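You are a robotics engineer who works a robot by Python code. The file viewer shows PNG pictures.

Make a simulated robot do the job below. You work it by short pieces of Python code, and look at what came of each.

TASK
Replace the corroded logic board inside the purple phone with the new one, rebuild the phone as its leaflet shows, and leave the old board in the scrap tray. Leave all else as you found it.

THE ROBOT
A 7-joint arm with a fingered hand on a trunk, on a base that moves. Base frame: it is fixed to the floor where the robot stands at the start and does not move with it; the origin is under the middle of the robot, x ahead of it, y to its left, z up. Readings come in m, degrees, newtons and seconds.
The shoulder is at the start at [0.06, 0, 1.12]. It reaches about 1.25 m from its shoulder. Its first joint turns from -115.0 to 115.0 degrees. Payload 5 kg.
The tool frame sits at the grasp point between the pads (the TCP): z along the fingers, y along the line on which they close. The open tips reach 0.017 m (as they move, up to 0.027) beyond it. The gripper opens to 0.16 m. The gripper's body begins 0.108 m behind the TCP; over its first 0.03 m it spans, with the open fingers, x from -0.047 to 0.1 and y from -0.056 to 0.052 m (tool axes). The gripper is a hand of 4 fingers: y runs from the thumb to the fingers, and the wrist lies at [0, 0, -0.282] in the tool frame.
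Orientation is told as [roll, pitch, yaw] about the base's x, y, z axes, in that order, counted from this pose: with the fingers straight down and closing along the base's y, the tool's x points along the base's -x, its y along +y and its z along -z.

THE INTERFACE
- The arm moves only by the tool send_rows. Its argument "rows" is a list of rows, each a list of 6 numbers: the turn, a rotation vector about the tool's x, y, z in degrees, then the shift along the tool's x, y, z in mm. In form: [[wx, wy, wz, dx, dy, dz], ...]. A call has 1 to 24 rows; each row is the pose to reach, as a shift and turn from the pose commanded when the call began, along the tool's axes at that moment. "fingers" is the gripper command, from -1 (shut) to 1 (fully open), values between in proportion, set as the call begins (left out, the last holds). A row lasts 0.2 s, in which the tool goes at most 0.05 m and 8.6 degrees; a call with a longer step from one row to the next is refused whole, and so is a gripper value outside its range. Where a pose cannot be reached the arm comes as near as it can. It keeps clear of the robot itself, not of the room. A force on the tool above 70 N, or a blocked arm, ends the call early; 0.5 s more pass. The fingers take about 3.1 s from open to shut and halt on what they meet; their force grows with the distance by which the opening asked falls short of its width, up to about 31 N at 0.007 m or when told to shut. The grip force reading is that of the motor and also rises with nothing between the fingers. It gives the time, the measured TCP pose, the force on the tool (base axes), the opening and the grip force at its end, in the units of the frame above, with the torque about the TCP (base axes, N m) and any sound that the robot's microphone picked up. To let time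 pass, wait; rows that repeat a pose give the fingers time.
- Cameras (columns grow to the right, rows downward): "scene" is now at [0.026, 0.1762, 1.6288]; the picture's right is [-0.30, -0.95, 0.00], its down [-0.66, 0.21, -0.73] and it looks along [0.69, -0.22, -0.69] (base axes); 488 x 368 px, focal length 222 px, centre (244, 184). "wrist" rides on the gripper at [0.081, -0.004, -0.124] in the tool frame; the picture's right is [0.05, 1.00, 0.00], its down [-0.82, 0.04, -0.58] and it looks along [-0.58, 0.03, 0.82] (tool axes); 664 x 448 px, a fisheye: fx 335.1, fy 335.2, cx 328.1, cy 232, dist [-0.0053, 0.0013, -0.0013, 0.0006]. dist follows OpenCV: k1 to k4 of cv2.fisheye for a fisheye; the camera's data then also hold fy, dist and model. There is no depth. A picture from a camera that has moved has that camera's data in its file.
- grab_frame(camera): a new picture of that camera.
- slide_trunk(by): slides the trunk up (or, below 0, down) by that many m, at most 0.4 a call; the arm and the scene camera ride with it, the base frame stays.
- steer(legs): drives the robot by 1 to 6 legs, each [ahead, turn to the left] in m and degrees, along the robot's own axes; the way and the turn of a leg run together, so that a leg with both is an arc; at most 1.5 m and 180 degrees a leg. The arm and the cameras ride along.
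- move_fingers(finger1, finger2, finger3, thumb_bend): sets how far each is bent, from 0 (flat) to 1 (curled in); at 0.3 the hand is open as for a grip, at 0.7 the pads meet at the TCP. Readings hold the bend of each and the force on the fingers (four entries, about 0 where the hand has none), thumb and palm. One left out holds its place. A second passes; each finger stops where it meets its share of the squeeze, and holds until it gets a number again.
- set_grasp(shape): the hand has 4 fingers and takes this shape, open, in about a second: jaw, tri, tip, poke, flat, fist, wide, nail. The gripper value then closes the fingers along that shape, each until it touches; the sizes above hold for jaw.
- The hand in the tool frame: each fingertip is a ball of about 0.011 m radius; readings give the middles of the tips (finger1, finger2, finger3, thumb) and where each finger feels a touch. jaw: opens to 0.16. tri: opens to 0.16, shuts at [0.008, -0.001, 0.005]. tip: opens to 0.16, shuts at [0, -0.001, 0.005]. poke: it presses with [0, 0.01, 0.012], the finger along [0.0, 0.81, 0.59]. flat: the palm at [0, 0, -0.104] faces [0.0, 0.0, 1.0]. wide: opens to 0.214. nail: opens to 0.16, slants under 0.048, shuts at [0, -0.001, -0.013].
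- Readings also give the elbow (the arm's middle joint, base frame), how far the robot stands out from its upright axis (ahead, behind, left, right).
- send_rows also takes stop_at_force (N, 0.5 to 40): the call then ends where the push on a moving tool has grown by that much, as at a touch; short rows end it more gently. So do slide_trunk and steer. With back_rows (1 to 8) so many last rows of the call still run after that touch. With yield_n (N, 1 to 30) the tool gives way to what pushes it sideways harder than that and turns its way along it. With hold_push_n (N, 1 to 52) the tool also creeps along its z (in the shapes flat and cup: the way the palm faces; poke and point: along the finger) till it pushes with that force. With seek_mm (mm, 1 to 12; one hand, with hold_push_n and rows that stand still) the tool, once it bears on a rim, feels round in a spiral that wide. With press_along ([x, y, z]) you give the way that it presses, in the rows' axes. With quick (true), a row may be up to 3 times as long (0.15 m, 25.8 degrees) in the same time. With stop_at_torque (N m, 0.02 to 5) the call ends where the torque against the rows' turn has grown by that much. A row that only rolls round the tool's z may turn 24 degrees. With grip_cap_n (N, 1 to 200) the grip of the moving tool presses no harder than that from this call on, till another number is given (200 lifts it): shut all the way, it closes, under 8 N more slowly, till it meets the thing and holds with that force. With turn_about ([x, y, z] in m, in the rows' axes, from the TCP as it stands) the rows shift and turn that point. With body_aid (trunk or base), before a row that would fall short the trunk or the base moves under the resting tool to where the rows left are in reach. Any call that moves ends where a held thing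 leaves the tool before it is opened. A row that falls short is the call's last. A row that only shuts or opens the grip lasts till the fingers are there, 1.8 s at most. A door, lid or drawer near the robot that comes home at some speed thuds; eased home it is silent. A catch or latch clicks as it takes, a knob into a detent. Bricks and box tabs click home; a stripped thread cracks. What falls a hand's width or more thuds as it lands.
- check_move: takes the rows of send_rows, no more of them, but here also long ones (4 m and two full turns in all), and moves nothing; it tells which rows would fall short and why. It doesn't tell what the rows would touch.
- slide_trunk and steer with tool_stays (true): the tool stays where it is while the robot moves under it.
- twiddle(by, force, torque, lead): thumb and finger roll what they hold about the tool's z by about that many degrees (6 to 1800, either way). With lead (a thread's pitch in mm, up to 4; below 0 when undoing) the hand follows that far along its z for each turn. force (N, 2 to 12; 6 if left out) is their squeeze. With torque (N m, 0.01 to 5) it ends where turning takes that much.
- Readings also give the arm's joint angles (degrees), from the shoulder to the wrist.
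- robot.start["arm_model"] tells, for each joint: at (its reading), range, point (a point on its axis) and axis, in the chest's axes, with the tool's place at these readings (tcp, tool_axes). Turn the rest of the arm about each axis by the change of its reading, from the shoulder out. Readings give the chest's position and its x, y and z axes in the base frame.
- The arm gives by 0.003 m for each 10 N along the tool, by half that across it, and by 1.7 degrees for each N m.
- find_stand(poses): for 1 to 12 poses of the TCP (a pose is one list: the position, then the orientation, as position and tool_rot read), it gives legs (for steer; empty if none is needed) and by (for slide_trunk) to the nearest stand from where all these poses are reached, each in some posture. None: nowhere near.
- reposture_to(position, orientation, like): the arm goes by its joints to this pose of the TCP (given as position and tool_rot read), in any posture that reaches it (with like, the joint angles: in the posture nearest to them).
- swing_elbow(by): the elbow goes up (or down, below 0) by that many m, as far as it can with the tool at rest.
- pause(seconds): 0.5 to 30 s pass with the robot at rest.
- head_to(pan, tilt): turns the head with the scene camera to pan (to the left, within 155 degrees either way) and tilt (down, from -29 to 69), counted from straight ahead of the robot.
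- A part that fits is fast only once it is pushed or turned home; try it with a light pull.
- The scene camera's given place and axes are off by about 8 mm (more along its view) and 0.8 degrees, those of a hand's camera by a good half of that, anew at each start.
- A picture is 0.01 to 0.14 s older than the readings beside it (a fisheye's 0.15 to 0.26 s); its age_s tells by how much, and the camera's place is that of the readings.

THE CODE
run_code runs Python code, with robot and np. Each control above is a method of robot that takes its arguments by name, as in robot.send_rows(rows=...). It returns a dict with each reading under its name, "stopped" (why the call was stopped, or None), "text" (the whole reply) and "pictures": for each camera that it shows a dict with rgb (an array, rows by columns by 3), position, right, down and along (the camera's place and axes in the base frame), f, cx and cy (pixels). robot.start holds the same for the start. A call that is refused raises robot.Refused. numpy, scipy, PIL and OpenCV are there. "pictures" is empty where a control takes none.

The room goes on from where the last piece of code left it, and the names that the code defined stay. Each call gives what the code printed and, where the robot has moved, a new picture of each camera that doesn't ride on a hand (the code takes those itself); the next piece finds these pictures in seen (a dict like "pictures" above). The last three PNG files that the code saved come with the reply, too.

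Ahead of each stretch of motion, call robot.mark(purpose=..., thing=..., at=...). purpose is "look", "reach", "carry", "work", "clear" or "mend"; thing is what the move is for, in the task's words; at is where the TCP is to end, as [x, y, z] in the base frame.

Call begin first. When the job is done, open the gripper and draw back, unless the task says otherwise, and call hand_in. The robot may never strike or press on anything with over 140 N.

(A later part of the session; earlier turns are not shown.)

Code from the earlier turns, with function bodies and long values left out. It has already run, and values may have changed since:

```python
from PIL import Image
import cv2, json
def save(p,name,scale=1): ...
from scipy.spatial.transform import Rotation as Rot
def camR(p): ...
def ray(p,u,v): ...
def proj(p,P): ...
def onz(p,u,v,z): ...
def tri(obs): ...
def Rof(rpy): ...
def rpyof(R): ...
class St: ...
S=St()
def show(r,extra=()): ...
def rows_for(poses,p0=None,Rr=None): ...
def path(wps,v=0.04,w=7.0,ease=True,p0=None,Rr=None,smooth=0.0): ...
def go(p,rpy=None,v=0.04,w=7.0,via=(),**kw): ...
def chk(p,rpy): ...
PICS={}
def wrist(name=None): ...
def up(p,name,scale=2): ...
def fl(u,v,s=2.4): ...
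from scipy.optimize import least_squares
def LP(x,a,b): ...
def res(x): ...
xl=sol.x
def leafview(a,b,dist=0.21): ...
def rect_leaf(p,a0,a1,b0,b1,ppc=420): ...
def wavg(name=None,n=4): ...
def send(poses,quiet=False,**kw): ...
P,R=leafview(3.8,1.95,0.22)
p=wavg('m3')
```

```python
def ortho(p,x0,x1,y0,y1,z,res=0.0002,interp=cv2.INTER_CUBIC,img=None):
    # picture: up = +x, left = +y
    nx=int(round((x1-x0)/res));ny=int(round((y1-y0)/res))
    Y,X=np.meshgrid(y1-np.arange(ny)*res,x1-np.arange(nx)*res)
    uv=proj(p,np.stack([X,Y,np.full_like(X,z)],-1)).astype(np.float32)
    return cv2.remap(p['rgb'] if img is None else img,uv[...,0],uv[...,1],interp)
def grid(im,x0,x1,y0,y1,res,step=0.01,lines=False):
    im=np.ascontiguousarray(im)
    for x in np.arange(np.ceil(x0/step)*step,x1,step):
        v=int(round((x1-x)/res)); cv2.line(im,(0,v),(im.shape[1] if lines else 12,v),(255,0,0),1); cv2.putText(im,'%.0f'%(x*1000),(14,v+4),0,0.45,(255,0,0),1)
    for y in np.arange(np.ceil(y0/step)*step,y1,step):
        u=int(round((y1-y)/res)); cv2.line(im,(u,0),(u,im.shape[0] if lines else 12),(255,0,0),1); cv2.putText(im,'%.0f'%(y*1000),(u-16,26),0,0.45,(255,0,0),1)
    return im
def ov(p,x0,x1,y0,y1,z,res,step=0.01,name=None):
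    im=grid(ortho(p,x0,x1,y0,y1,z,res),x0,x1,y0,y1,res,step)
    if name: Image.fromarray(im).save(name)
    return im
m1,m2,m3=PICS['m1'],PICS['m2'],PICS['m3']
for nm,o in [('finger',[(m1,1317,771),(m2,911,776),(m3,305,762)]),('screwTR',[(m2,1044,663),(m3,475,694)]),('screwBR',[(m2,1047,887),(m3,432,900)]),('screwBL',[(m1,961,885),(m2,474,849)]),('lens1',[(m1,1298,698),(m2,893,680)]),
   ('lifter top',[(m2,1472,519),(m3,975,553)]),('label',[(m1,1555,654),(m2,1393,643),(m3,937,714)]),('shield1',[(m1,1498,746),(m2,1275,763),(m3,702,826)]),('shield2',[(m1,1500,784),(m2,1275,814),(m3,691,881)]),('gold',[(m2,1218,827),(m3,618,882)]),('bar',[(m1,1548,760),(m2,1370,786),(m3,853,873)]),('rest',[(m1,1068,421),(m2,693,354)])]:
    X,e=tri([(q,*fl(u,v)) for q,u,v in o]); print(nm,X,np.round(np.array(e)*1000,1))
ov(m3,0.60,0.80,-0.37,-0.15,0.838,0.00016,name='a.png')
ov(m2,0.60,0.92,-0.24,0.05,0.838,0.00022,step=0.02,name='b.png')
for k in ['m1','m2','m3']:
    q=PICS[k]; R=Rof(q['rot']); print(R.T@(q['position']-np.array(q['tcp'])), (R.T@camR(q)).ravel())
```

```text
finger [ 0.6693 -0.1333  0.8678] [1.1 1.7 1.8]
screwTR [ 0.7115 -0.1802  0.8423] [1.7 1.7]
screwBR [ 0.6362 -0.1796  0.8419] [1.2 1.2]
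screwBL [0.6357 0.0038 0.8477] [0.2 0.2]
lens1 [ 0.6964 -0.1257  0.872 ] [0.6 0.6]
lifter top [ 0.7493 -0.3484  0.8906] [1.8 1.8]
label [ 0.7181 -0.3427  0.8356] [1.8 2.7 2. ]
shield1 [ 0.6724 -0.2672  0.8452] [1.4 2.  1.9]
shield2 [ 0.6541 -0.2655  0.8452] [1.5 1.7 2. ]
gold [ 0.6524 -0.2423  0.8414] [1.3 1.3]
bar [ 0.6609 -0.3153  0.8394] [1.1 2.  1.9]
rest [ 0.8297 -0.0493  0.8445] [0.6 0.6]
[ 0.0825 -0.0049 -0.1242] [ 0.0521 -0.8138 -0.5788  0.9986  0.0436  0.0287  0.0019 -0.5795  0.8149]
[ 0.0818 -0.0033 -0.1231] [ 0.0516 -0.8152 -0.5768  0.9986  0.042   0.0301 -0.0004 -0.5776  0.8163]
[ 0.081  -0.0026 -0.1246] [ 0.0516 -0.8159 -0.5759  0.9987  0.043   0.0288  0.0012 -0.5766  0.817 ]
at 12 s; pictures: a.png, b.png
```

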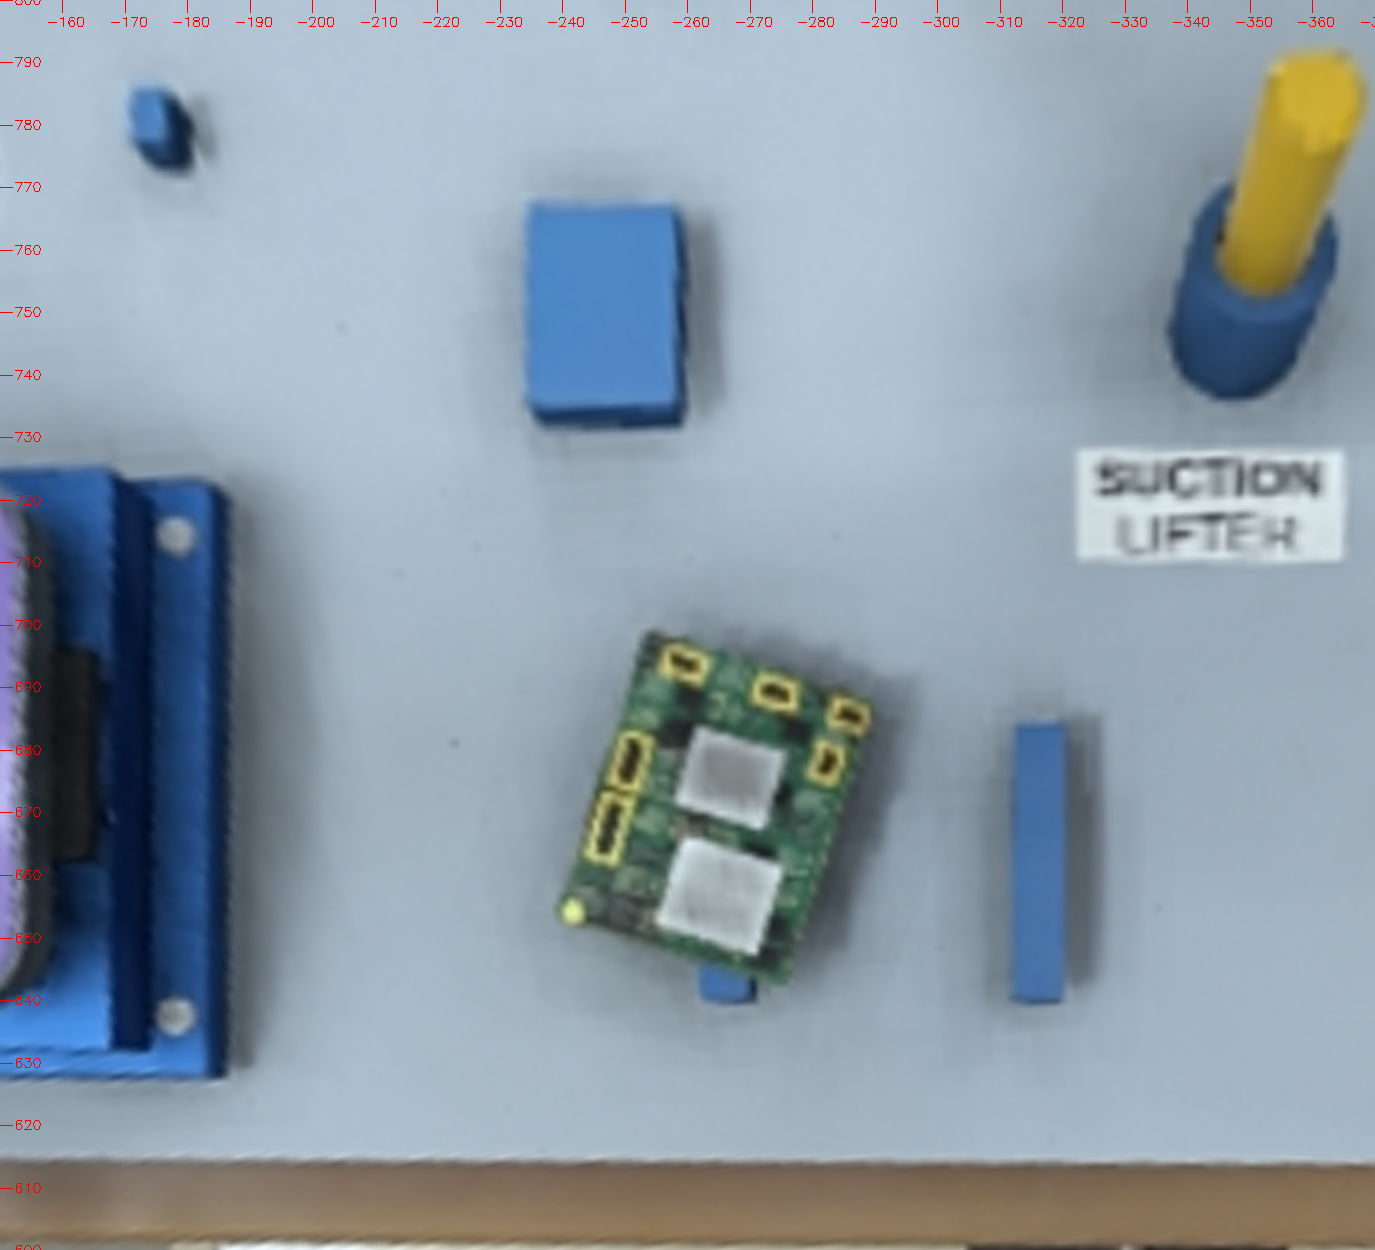

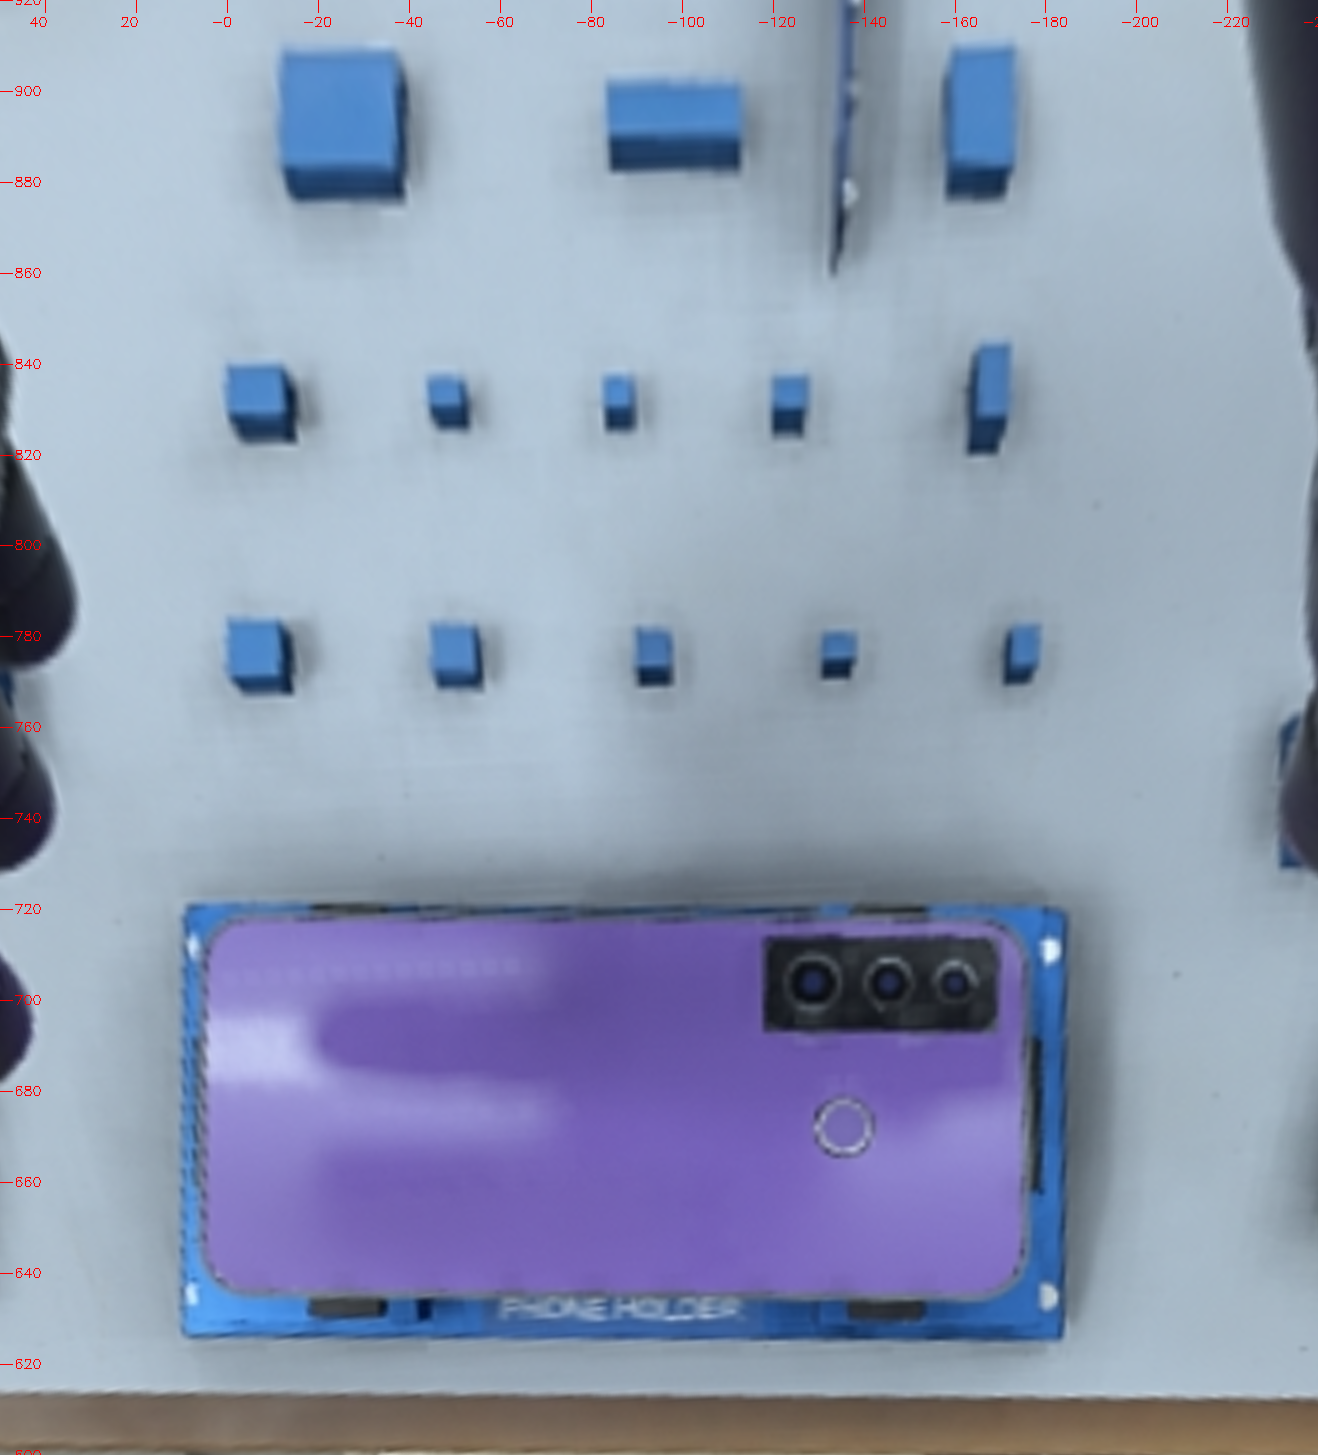

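```python
def gray(p):
    if 'g' not in p: p['g']=cv2.cvtColor(p['rgb'],cv2.COLOR_RGB2GRAY).astype(np.float32)
    return p['g']
def patch(p,X,ex,ey,h,res,col=False):
    n=int(round(h/res)); a=np.arange(-n,n+1)*res
    A,B=np.meshgrid(a,a); uv=proj(p,X+A[...,None]*ex+B[...,None]*ey).astype(np.float32)
    return cv2.remap(p['rgb'].astype(np.float32) if col else gray(p),uv[...,0],uv[...,1],cv2.INTER_CUBIC)
def subpix(c):
    j,i=np.unravel_index(np.argmax(c),c.shape)
    if not(0<i<c.shape[1]-1 and 0<j<c.shape[0]-1): return i,j,-1
    dx=0.5*(c[j,i-1]-c[j,i+1])/(c[j,i-1]-2*c[j,i]+c[j,i+1]); dy=0.5*(c[j-1,i]-c[j+1,i])/(c[j-1,i]-2*c[j,i]+c[j+1,i])
    return i+dx,j+dy,c[j,i]
def match(pa,pb,X,h=0.008,s=0.006,ex=np.array([1.,0,0]),ey=np.array([0,1.,0]),res=0.00025,Xb=None):
    Xb=X if Xb is None else Xb
    T=patch(pa,X,ex,ey,h,res,True);I=patch(pb,Xb,ex,ey,h+s,res,True)
    c=cv2.matchTemplate(I,T,cv2.TM_CCOEFF_NORMED); i,j,sc=subpix(c); m=(c.shape[0]-1)/2
    return Xb+((i-m)*ex+(j-m)*ey)*res,sc
# mask of the hand in the picture (jaw, open)
stack=np.array([PICS[k]['rgb'].astype(np.float32) for k in ['w0','leaf1','leaf2','leaf3','m1','m2','m3']])
mk=(stack.max(0).mean(-1)<125).astype(np.uint8); mk[385:]=1; mk=cv2.morphologyEx(mk,cv2.MORPH_CLOSE,np.ones((25,25))); mk=cv2.dilate(mk,np.ones((9,9)))
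def vis(p,X,h):
    uv=proj(p,X+np.array([[0,0,0],[h,h,0],[h,-h,0],[-h,h,0],[-h,-h,0]]))
    return all(5<u<658 and 5<v<442 and mk[int(v),int(u)]==0 for u,v in uv)
tracks=[]
feats=[((0.6693,-0.1333,0.868),'m2',.008),((0.7115,-0.1802,0.842),'m3',.004),((0.6362,-0.1796,0.842),'m3',.004),((0.6357,0.006,0.842),'m1',.004),((0.7115,0.006,0.842),'m1',.004),((0.698,-0.1257,0.869),'m2',.007),((0.698,-0.153,0.869),'m2',.007),
((0.7181,-0.3427,0.834),'m3',.02),((0.6724,-0.2672,0.845),'m3',.009),((0.6541,-0.2655,0.845),'m3',.009),((0.688,-0.275,0.843),'m3',.007),((0.668,-0.25,0.843),'m3',.008),((0.632,-0.085,0.845),'m2',.008)]
views=['w0','m1','m2','m3']
for X,ref,h in feats:
    X=np.array(X); t={ref:proj(PICS[ref],X)}
    for k in views:
        if k!=ref and vis(PICS[k],X,h):
            Y,sc=match(PICS[ref],PICS[k],X,h,0.008)
            if sc>0.6: t[k]=proj(PICS[k],Y)
    print(X,list(t)); 
    if len(t)>1: tracks.append((X,t))
exl=LP(xl,1,0)-LP(xl,0,0);exl/=np.linalg.norm(exl);eyl=LP(xl,0,1)-LP(xl,0,0);eyl/=np.linalg.norm(eyl)
for a in np.arange(0.5,5,0.5):
  for b in np.arange(0.4,3,0.5):
    X=LP(xl,a,b); vs=[k for k in ['leaf1','leaf2','leaf3','w0','m1'] if vis(PICS[k],X,0.014)]
    if len(vs)<2: continue
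    t={vs[0]:proj(PICS[vs[0]],X)}
    if patch(PICS[vs[0]],X,exl,eyl,0.014,0.0004).std()<20: continue
    for k in vs[1:]:
        Y,sc=match(PICS[vs[0]],PICS[k],X,0.014,0.012,exl,eyl,0.0004)
        if sc>0.8: t[k]=proj(PICS[k],Y)
    if len(t)>1: tracks.append((X,t))
print(len(tracks))
def corr(p,m,d=None):
    q=dict(p); R=camR(p); pos=np.array(p['position'])+R@m[3:6]; R=R@Rot.from_rotvec(m[:3]).as_matrix()
    if d is not None: pos=pos+d[3:6]; R=Rot.from_rotvec(d[:3]).as_matrix()@R
    q['position']=pos;q['right'],q['down'],q['along']=R.T; return q
from scipy.sparse import lil_matrix
def BA(tracks,names,sp=0.0005,sr=0.0015,m0=np.zeros(6)):
    nv=len(names)
    def res(x):
        m=x[:6]; cams={k:corr(PICS[k],m,x[6+6*i:12+6*i]) for i,k in enumerate(names)}; Xs=x[6+6*nv:].reshape(-1,3)
        r=[]
        for X,(X0,t) in zip(Xs,tracks):
            for k,uv in t.items(): r.append((proj(cams[k],X)-uv)/0.25)
        d=x[6:6+6*nv].reshape(-1,6)
        return np.r_[np.ravel(r),(d/np.r_[[sr]*3,[sp]*3]).ravel(),m/np.r_[[0.008]*3,[0.004]*3]]
    x0=np.r_[m0,np.zeros(6*nv),np.ravel([t[0] for t in tracks])]
    s=least_squares(res,x0,loss='soft_l1',x_scale=0.001,max_nfev=30)
    return s
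names=['w0','leaf1','leaf2','leaf3','m1','m2','m3']
for sp,sr in [(1e-5,1e-5),(0.0006,0.002)]:
    s=BA(tracks,names,sp,sr); n=sum(len(t[1]) for t in tracks)*2
    print('mount',np.degrees(s.x[:3]),s.x[3:6]*1000,'rms px',np.sqrt(np.mean(s.fun[:n]**2))*.25,'med',np.median(abs(s.fun[:n]))*.25)
    d=s.x[6:6+42].reshape(-1,6); print(np.c_[np.degrees(d[:,:3]),d[:,3:]*1000]); print(s.x[48:].reshape(-1,3)[:13])
```

```text
[ 0.6693 -0.1333  0.868 ] ['m2', 'm3']
[ 0.7115 -0.1802  0.842 ] ['m3', 'w0', 'm1', 'm2']
[ 0.6362 -0.1796  0.842 ] ['m3', 'w0', 'm2']
[0.6357 0.006  0.842 ] ['m1']
[0.7115 0.006  0.842 ] ['m1']
[ 0.698  -0.1257  0.869 ] ['m2']
[ 0.698 -0.153  0.869] ['m2']
[ 0.7181 -0.3427  0.834 ] ['m3', 'm1', 'm2']
[ 0.6724 -0.2672  0.845 ] ['m3', 'm1', 'm2']
[ 0.6541 -0.2655  0.845 ] ['m3', 'm1', 'm2']
[ 0.688 -0.275  0.843] ['m3', 'm2']
[ 0.668 -0.25   0.843] ['m3', 'm2']
[ 0.632 -0.085  0.845] ['m2', 'm1', 'm3']
45
mount [1.9025 0.5358 0.3678] [-2.0891 11.1494  4.6563] rms px 1.765248101713825 med 0.18329388311150296
[[ 0.     -0.      0.      0.0004  0.0001  0.0015]
 [-0.0001  0.0002 -0.0002 -0.005  -0.2554 -0.0088]
 [ 0.     -0.      0.0001  0.001   0.0065  0.0029]
 [ 0.0001 -0.0001  0.      0.0046  0.0045  0.0045]
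 [ 0.     -0.      0.      0.0019  0.0009 -0.0006]
 [-0.     -0.      0.      0.0021 -0.0009  0.0007]
 [ 0.      0.0001  0.     -0.0047  0.0003 -0.0007]]
[[ 0.674  -0.1328  0.8664]
 [ 0.7122 -0.1771  0.837 ]
 [ 0.6336 -0.1817  0.8492]
 [ 0.7184 -0.3421  0.8288]
 [ 0.6735 -0.2657  0.841 ]
 [ 0.6552 -0.2639  0.8417]
 [ 0.6919 -0.2735  0.8395]
 [ 0.6715 -0.2482  0.8406]
 [ 0.6356 -0.0841  0.8449]
 [ 0.8376  0.8289  0.8821]
 [ 0.8615  0.8306  0.9229]
 [ 0.8843  0.8302  0.9588]
 [ 0.9134  0.8319  0.9925]]
mount [-0.7761  0.0802  0.0477] [-0.4103 -0.7906 -0.4393] rms px 0.4915548659026029 med 0.028802191676348343
[[-0.0278 -0.0935 -0.0976  0.1024 -0.2322  1.3966]
 [-0.1232  0.4152 -0.06   -1.9348 -0.6316 -1.3038]
 [ 0.1192  0.0754  0.1043  0.7276  1.5223 -0.7293]
 [ 0.0265 -0.1406 -0.0246  0.1595 -0.1516  1.8951]
 [ 0.2933 -0.047   0.0828  0.2769  0.6889 -0.1129]
 [-0.0579 -0.1263  0.0285  0.4029 -0.1564  0.2412]
 [-0.0237  0.1244 -0.0118 -1.034  -0.0168 -0.5889]]
[[ 0.6728 -0.134   0.8656]
 [ 0.7111 -0.1817  0.846 ]
 [ 0.6334 -0.1838  0.8489]
 [ 0.7198 -0.3429  0.8326]
 [ 0.6738 -0.2669  0.843 ]
 [ 0.6554 -0.2652  0.8427]
 [ 0.6892 -0.2749  0.842 ]
 [ 0.6692 -0.2497  0.8418]
 [ 0.6353 -0.0849  0.8405]
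 [ 0.8407  0.8312  0.8779]
 [ 0.8637  0.8338  0.9198]
 [ 0.8849  0.8334  0.9576]
 [ 0.9062  0.8329  0.9956]]
at 12 s; pictures: none, as the robot has not moved
```

```python
def trk_res(s,tracks):
    out=[];i=0
    for X,t in tracks:
        n=2*len(t); out.append(np.abs(s.fun[i:i+n]).max()*.25); i+=n
    return np.array(out)
e=trk_res(s,tracks); print(np.round(e,2))
tr2=[t for t,ee in zip(tracks,e) if ee<0.7]
# hand-picked corners of the rests' tops and of the mat, for wider cover
s=BA(tr2,names,0.0006,0.002); n=sum(len(t[1]) for t in tr2)*2
print('mount',np.degrees(s.x[:3]),s.x[3:6]*1000,'rms px',np.sqrt(np.mean(s.fun[:n]**2))*.25)
d=s.x[6:6+42].reshape(-1,6); print(np.c_[np.degrees(d[:,:3]),d[:,3:]*1000])
print([ (np.round(l[0][0],4),l[2]['position'],l[2]['tool_rot']) for l in S.log])
for i in range(3):
    q=robot.grab_frame(camera='wrist'); print(q['pictures']['wrist']['position'],q['pictures']['wrist']['along'],{k:v for k,v in q.items() if k not in('pictures',)})
```

```text
[0.04 3.36 4.1  0.08 0.07 0.1  0.04 0.05 0.3  0.16 0.06 0.09 0.06 0.02 0.1  0.03 0.07 0.07 0.02 0.1  0.05 0.05 0.01 0.09 0.06 0.07 0.01 0.03 0.08
 0.09 0.08 0.02 0.05 0.01 0.03 0.01 0.42 3.24 0.05 0.12 0.03 0.01 0.01 0.07 0.01]
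mount [-0.1407  0.3466  0.2357] [-0.3766  0.9544 -3.8134] rms px 0.05815003215632
[[ 0.0554 -0.0717 -0.0641  0.1962  0.0302  0.129 ]
 [-0.141   0.3522 -0.0923 -1.9441 -1.1632 -0.5269]
 [ 0.1354  0.0369  0.1077  0.4637  0.4604 -0.2785]
 [ 0.0404 -0.1344 -0.0144  0.127   0.086   0.871 ]
 [ 0.0647 -0.0446  0.1193  0.2623  0.1213 -0.132 ]
 [-0.1463 -0.0571  0.0636  0.2836 -0.2577  1.0487]
 [-0.0022  0.141  -0.0548 -0.6493  0.1163 -0.5557]]
[(array([0.74, 0.7 , 1.  ]), [0.7375, 0.7006, 0.9987], [-0.2, -27.7, -0.1]), (array([0.8544, 0.8125, 1.0219]), [0.7848, 0.7453, 1.0073], [0.0, -27.3, 0.1]), (array([0.839 , 0.5712, 1.0268]), [0.84, 0.5715, 1.028], [-0.1, -26.0, 0.0]), (array([0.7 , 0.06, 1.  ]), [0.6986, 0.0613, 1.0013], [0.2, 10.0, -0.2]), (array([ 0.7 , -0.1 ,  0.96]), [0.6992, -0.102, 0.9629], [0.1, 10.0, -0.2]), (array([ 0.7 , -0.3 ,  0.97]), [0.699, -0.3008, 0.9713], [0.3, 0.1, 0.0])]
[ 0.6182 -0.3041  1.096 ] [ 0.5745  0.0331 -0.8178] {'stopped': None, 'text': 'taken', 'taken': ''}
[ 0.6182 -0.3041  1.096 ] [ 0.5745  0.0331 -0.8178] {'stopped': None, 'text': 'taken', 'taken': ''}
[ 0.6182 -0.3041  1.096 ] [ 0.5745  0.0331 -0.8178] {'stopped': None, 'text': 'taken', 'taken': ''}
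at 12 s; pictures: none, as the robot has not moved
```

```python
MOUNT=s.x[:6].copy()
CAM={k:corr(PICS[k],MOUNT,s.x[6+6*i:12+6*i]) for i,k in enumerate(names)}
X,e=tri([(CAM['m2'],*fl(1472,519)),(CAM['m3'],*fl(975,553))]); print(X,e)
print(s.x[48:].reshape(-1,3)[:7])
robot.mark(purpose='reach',thing='the suction lifter',at=[X[0],X[1],0.876])
r=robot.set_grasp(shape='tip'); S.last=r; show(r,['fingertips','bend'])
r=go([X[0],X[1],0.918],[0,0,0],v=0.015,fingers=-0.5); show(r,['fingertips','bend'])
p=wavg('l1'); up(p,'w.png',2.4)
```

```text
[ 0.7481 -0.3474  0.8944] [0.00037571602677601414, 0.0003754872118345678]
[[ 0.6699 -0.1332  0.8704]
 [ 0.716  -0.3412  0.8364]
 [ 0.6704 -0.2656  0.8475]
 [ 0.6522 -0.2639  0.8474]
 [ 0.6859 -0.2735  0.8462]
 [ 0.6659 -0.2485  0.8464]
 [ 0.6321 -0.0842  0.8462]]
{'stopped': None, 'position': [0.6988, -0.3005, 0.9715], 'tool_rot': [0.2, 0.1, -0.1], 'force': [-0.6, -0.2, -0.6], 'width': 0.1601, 'finger_force': 0.0, 'fingertips': [[0.0304, 0.1245, -0.0132], [-0.0001, 0.09, 0.0064], [-0.0304, 0.1239, -0.014], [0.0, -0.0934, 0.0043]], 'bend': [0.02, 0.3, 0.02, 0.27]}
{'stopped': None, 'position': [0.7467, -0.3467, 0.9206], 'tool_rot': [0.2, 0.2, -0.1], 'force': [0.3, 0.4, 0.1], 'width': 0.0718, 'finger_force': 0.1}
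  > joints allow a turn about the tool's z of: [320.0, -90.0]
{'stopped': None, 'position': [0.7467, -0.3467, 0.9206], 'tool_rot': [0.2, 0.2, -0.1], 'force': [0.3, 0.4, 0.1], 'width': 0.0718, 'finger_force': 0.1, 'fingertips': [[0.0304, 0.1245, -0.0132], [0.0002, 0.0388, 0.0069], [-0.0304, 0.1239, -0.014], [-0.0006, -0.0553, 0.0037]], 'bend': [0.02, 0.56, 0.02, 0.48]}
  > joints allow a turn about the tool's z of: [320.0, -90.0]
at 16 s; pictures: scene, w.png
```

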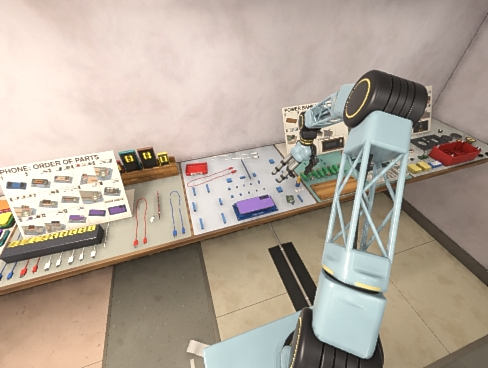

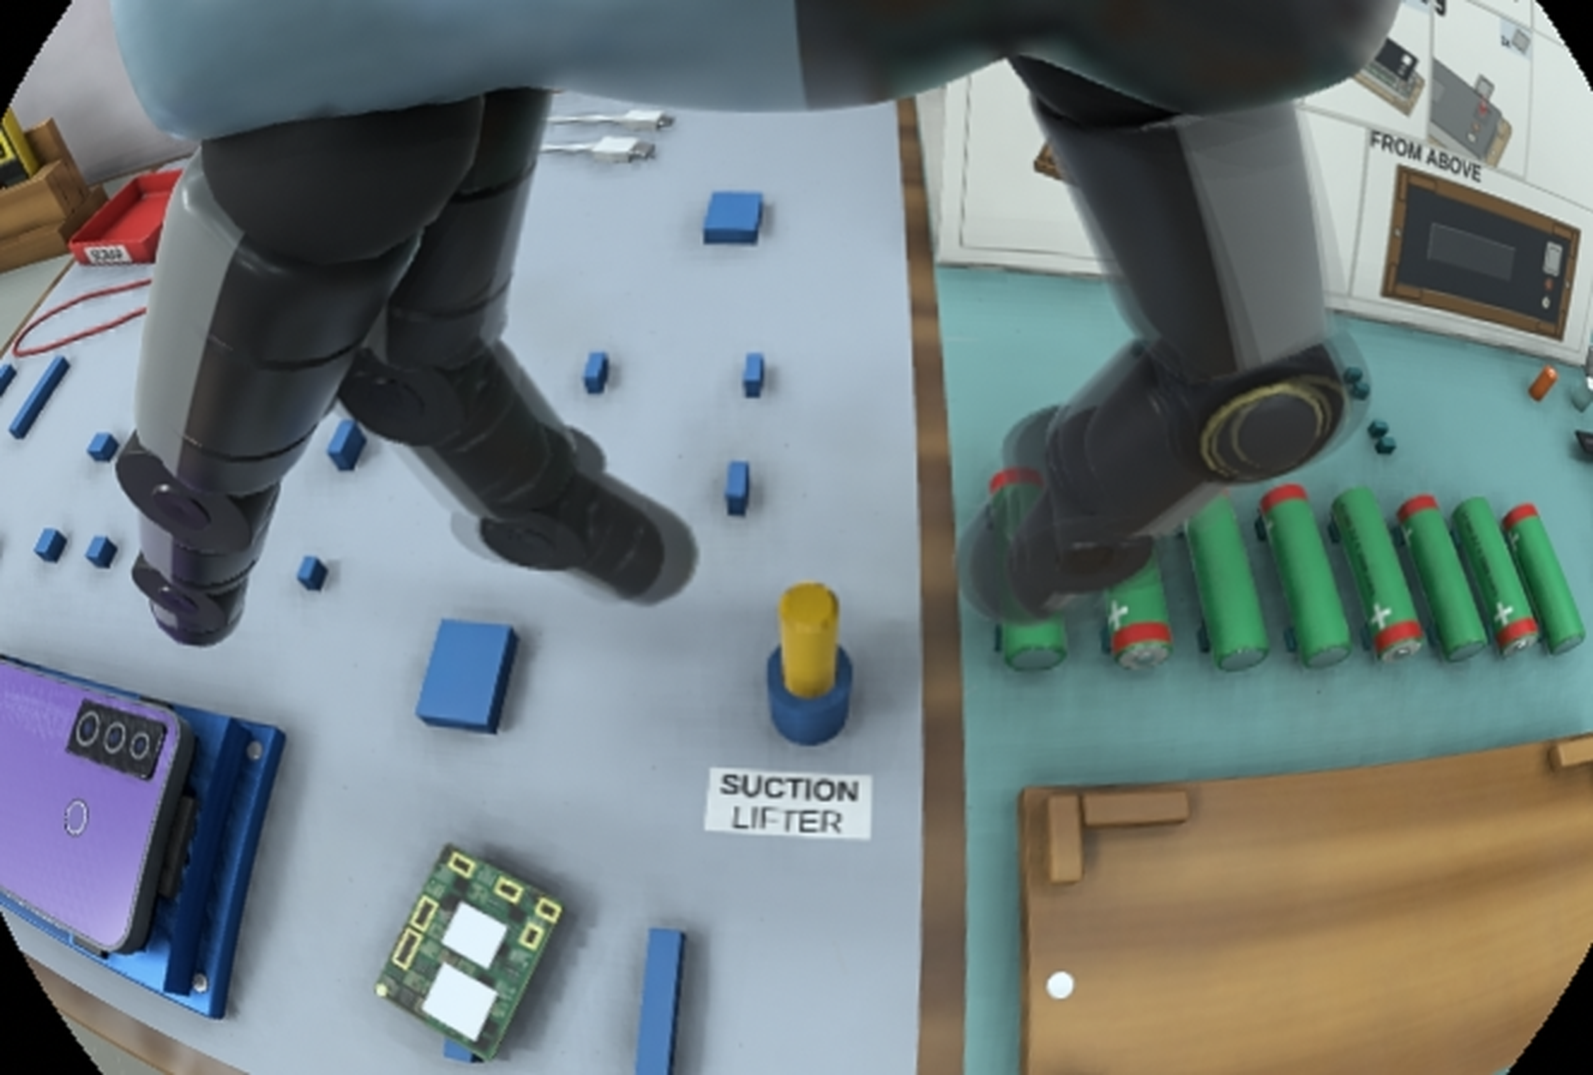

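```python
S.p=S.p+np.array([-0.0007,-0.0001,0.0019])
r=robot.pause(seconds=0.5); S.last=r; show(r,['fingertips','bend'])
p=wavg('l1',6)
def crop(p,u0,v0,u1,v1,s,name=None,marks=()):
    # crop in the upright picture's pixels
    im=np.ascontiguousarray(p['rgb'][::-1,::-1][v0:v1,u0:u1]); im=cv2.resize(im,None,fx=s,fy=s,interpolation=cv2.INTER_CUBIC)
    for m in marks:
        for X in np.reshape(m,(-1,3)):
            uv=proj(p,X); u=(663-uv[0]-u0+.5)*s-.5; v=(447-uv[1]-v0+.5)*s-.5
            cv2.circle(im,(int(round(u)),int(round(v))),2,(255,0,0),-1)
    if name: Image.fromarray(im).save(name)
    return im
def cuv(u,v,u0,v0,s): return 663-((u+.5)/s-.5+u0),447-((v+.5)/s-.5+v0)
q=corr(p,MOUNT); Rt=Rof(r['tool_rot']); ft=np.array(r['position'])+np.array(r['fingertips'])@Rt.T
def sph(q,c,rad):
    d=c-q['position']; d/=np.linalg.norm(d); a=np.cross(d,[0,0,1]);a/=np.linalg.norm(a);b=np.cross(d,a); t=np.linspace(0,2*np.pi,40)
    return c+rad*(np.outer(np.cos(t),a)+np.outer(np.sin(t),b))
def circ(c,rad,n=30):
    t=np.linspace(0,2*np.pi,n); return np.array(c)+rad*np.c_[np.cos(t),np.sin(t),0*t]
crop(q,240,200,440,350,8,'a.png',[sph(q,ft[1],0.011),sph(q,ft[3],0.011),circ([0.7481,-0.3474,0.8944],0.006)])
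print(ft)
```

```text
{'stopped': None, 'position': [0.7464, -0.3465, 0.9207], 'tool_rot': [0.2, 0.1, -0.1], 'force': [0.2, -0.5, -0.1], 'width': 0.0406, 'finger_force': 0.1, 'fingertips': [[0.0305, 0.1253, -0.0148], [-0.0004, 0.0295, 0.0061], [-0.0301, 0.1247, -0.0152], [-0.0003, -0.0338, 0.0051]], 'bend': [0.01, 0.6, 0.01, 0.6]}
  > mean force: [-0.3, 0.35, 0.28]
[[ 0.7161 -0.2212  0.936 ]
 [ 0.7468 -0.317   0.9147]
 [ 0.7767 -0.2219  0.9363]
 [ 0.7466 -0.3803  0.9155]]
at 16 s; pictures: scene, a.png
```

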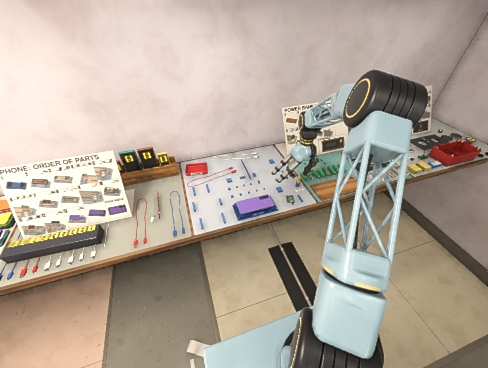

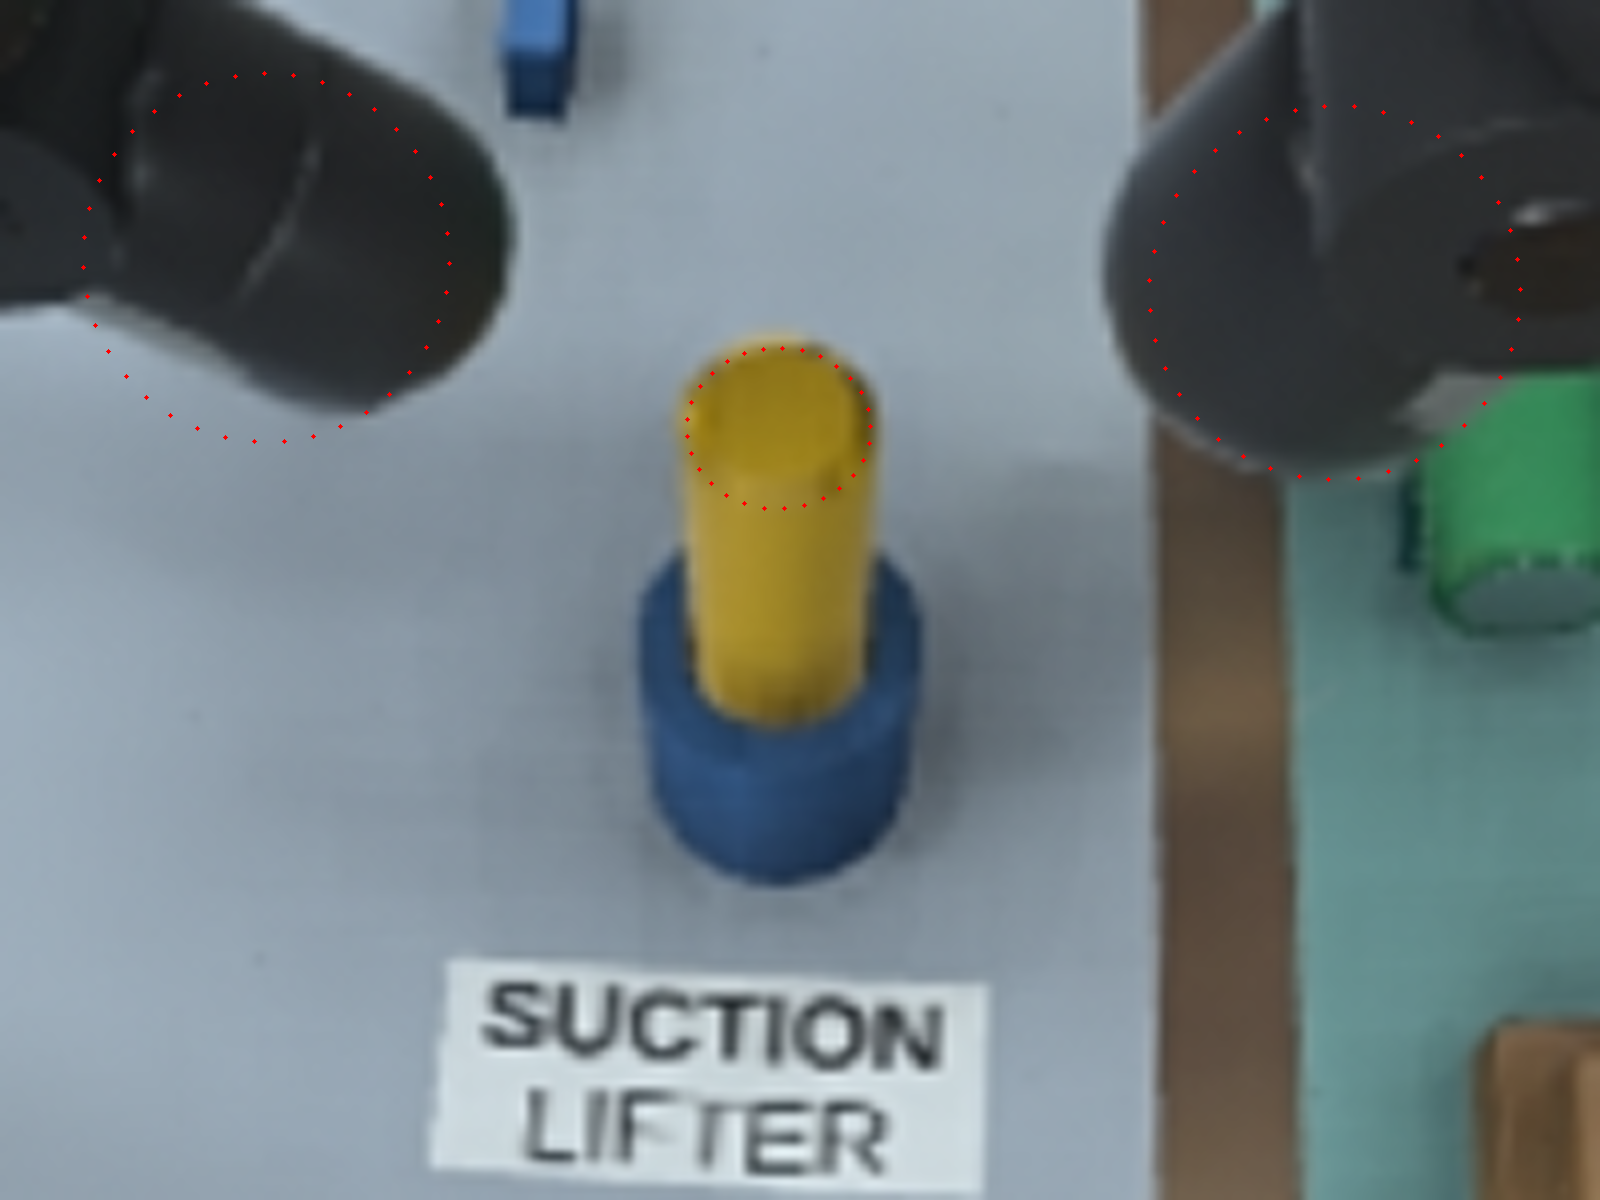

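```python
print(S.p)
robot.mark(purpose='reach',thing='the suction lifter',at=[0.7478,-0.3462,0.881])
r=go([0.7480,-0.3465,0.881],v=0.015,fingers=-0.62); show(r,['fingertips'])
p=wavg('l2',4); q=corr(p,MOUNT)
crop(q,240,160,440,310,6,'a.png',[circ([0.7481,-0.3474,0.8944],0.0065)])
```

```text
[ 0.7474 -0.3475  0.9199]
{'stopped': None, 'position': [0.7472, -0.3464, 0.8797], 'tool_rot': [0.2, 0.2, -0.1], 'force': [0.0, -0.4, -0.4], 'width': 0.0299, 'finger_force': 0.0}
  > joints allow a turn about the tool's z of: [330.0, -90.0]
{'stopped': None, 'position': [0.7472, -0.3464, 0.8797], 'tool_rot': [0.2, 0.2, -0.1], 'force': [0.0, -0.4, -0.4], 'width': 0.0299, 'finger_force': 0.0, 'fingertips': [[0.0286, 0.1225, -0.0137], [0.0009, 0.0263, 0.0059], [-0.0296, 0.1232, -0.014], [0.0008, -0.0276, 0.0042]]}
  > joints allow a turn about the tool's z of: [330.0, -90.0]
at 17 s; pictures: scene, a.png
```

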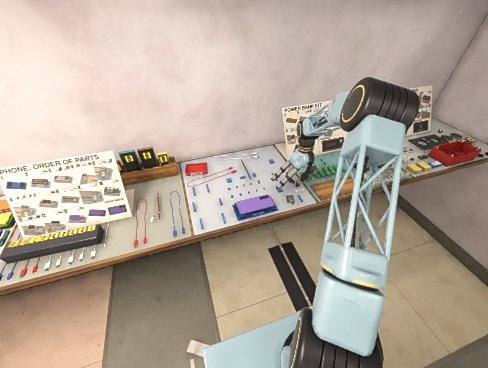

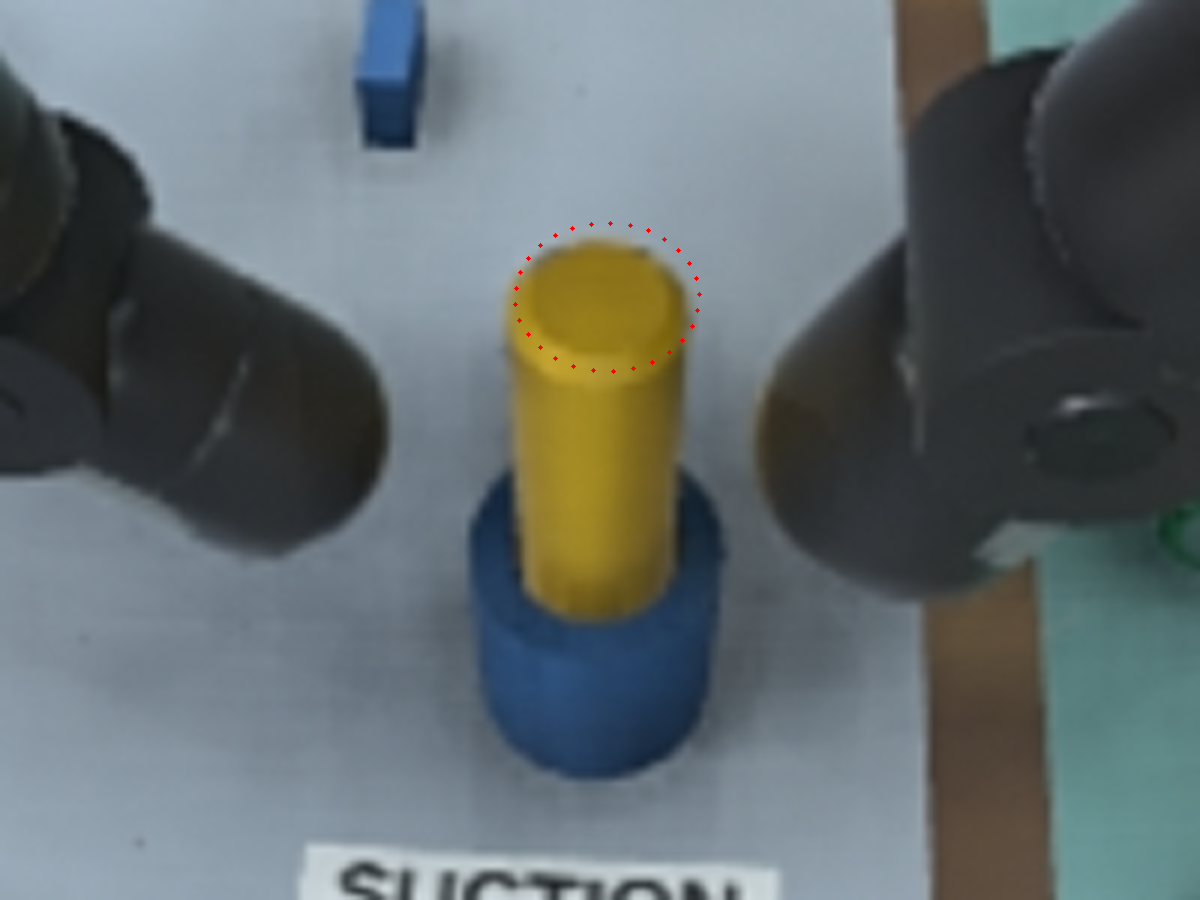

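```python
P=S.p+np.array([0,-0.0012,0])
r=send([(P,S.R)]*5,fingers=-1); show(r,['fingertips','finger forces','ft_torque'])
p=wavg('l3',4); q=corr(p,MOUNT)
crop(q,240,160,440,310,6,'a.png')
```

```text
{'stopped': None, 'position': [0.7486, -0.3481, 0.8812], 'tool_rot': [0.2, 0.1, -0.1], 'force': [0.4, -0.5, -0.1], 'width': 0.0059, 'finger_force': 30.9}
  > mean force: [0.45, -0.44, 0.28]
  > touch: [-, [0.0021, 0.0047, 0.0063], -, [0.0024, -0.0059, 0.0045]]
  > joints allow a turn about the tool's z of: [330.0, -90.0]
{'stopped': None, 'position': [0.7486, -0.3481, 0.8812], 'tool_rot': [0.2, 0.1, -0.1], 'force': [0.4, -0.5, -0.1], 'width': 0.0059, 'finger_force': 30.9, 'fingertips': [[0.03, 0.1169, -0.0082], [-0.0001, 0.012, 0.0056], [-0.0306, 0.1172, -0.0078], [0.0006, -0.016, 0.0042]], 'finger forces': [0.0, 19.1, 0.0, 0.0, 20.0, 0.1], 'ft_torque': [-0.01, 0.03, 0.01]}
  > mean force: [0.45, -0.44, 0.28]
  > touch: [-, [0.0021, 0.0047, 0.0063], -, [0.0024, -0.0059, 0.0045]]
  > joints allow a turn about the tool's z of: [330.0, -90.0]
at 19 s; pictures: scene, a.png
```

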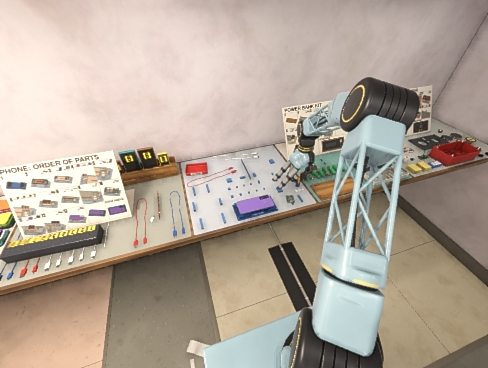

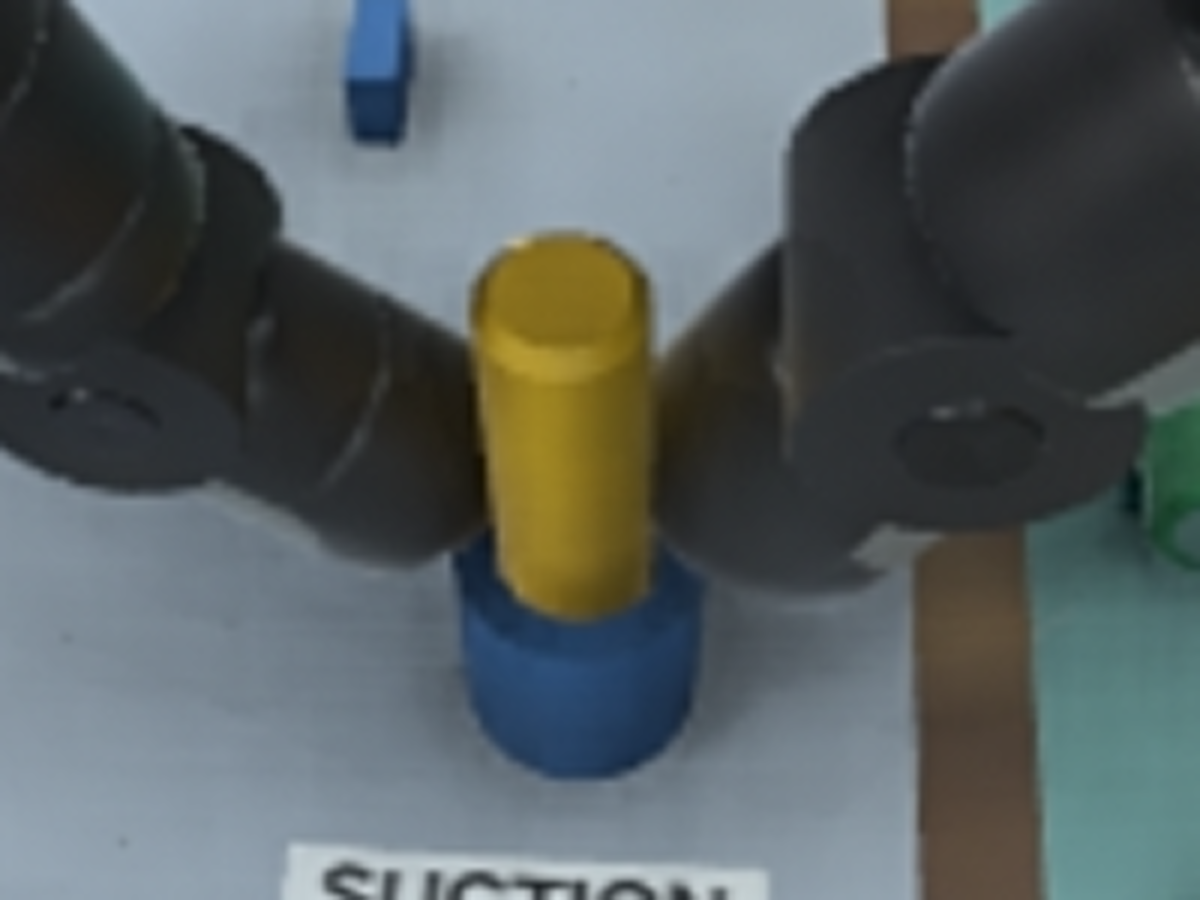

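```python
robot.mark(purpose='mend',thing='the suction lifter',at=[0.7452,-0.3474,0.881])
P0=S.p.copy(); P=S.p+np.array([-0.0029,0.0004,0])
r=send([(P0,S.R),(P0,S.R),(P,S.R),(P,S.R)],fingers=-0.75); show(r,['fingertips'])
p=wavg('l4',3); a=crop(p,280,180,400,300,6)
r=send([(P,S.R)]*4,fingers=-1); show(r,['fingertips','finger forces','ft_torque'])
p=wavg('l5',3); b=crop(p,280,180,400,300,6)
Image.fromarray(np.hstack([a,b])).save('a.png')
```

```text
{'stopped': None, 'position': [0.7448, -0.3478, 0.882], 'tool_rot': [0.2, 0.1, -0.1], 'force': [0.2, -0.1, 0.3], 'width': 0.021, 'finger_force': 0.0}
  > joints allow a turn about the tool's z of: [330.0, -90.0]
{'stopped': None, 'position': [0.7448, -0.3478, 0.882], 'tool_rot': [0.2, 0.1, -0.1], 'force': [0.2, -0.1, 0.3], 'width': 0.021, 'finger_force': 0.0, 'fingertips': [[0.0304, 0.1251, -0.0144], [-0.0006, 0.0208, 0.0058], [-0.0299, 0.1244, -0.0144], [0.0001, -0.0229, 0.0036]]}
  > joints allow a turn about the tool's z of: [330.0, -90.0]
{'stopped': None, 'position': [0.7449, -0.3477, 0.882], 'tool_rot': [0.3, 0.1, -0.1], 'force': [0.8, 0.3, 0.1], 'width': 0.0083, 'finger_force': 30.9}
  > mean force: [0.13, -0.1, 0.28]
  > touch: [-, [0.0013, 0.0055, 0.006], -, [0.0012, -0.008, 0.0043]]
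  > joints allow a turn about the tool's z of: [330.0, -90.0]
{'stopped': None, 'position': [0.7449, -0.3477, 0.882], 'tool_rot': [0.3, 0.1, -0.1], 'force': [0.8, 0.3, 0.1], 'width': 0.0083, 'finger_force': 30.9, 'fingertips': [[0.0301, 0.1057, -0.0002], [0.0003, 0.012, 0.0061], [-0.0302, 0.1059, 0.0004], [0.0, -0.0175, 0.003]], 'finger forces': [0.0, 28.7, 0.1, 0.0, 28.4, 0.1], 'ft_torque': [0.06, 0.0, -0.02]}
  > mean force: [0.13, -0.1, 0.28]
  > touch: [-, [0.0013, 0.0055, 0.006], -, [0.0012, -0.008, 0.0043]]
  > joints allow a turn about the tool's z of: [330.0, -90.0]
at 23 s; pictures: scene, a.png
```

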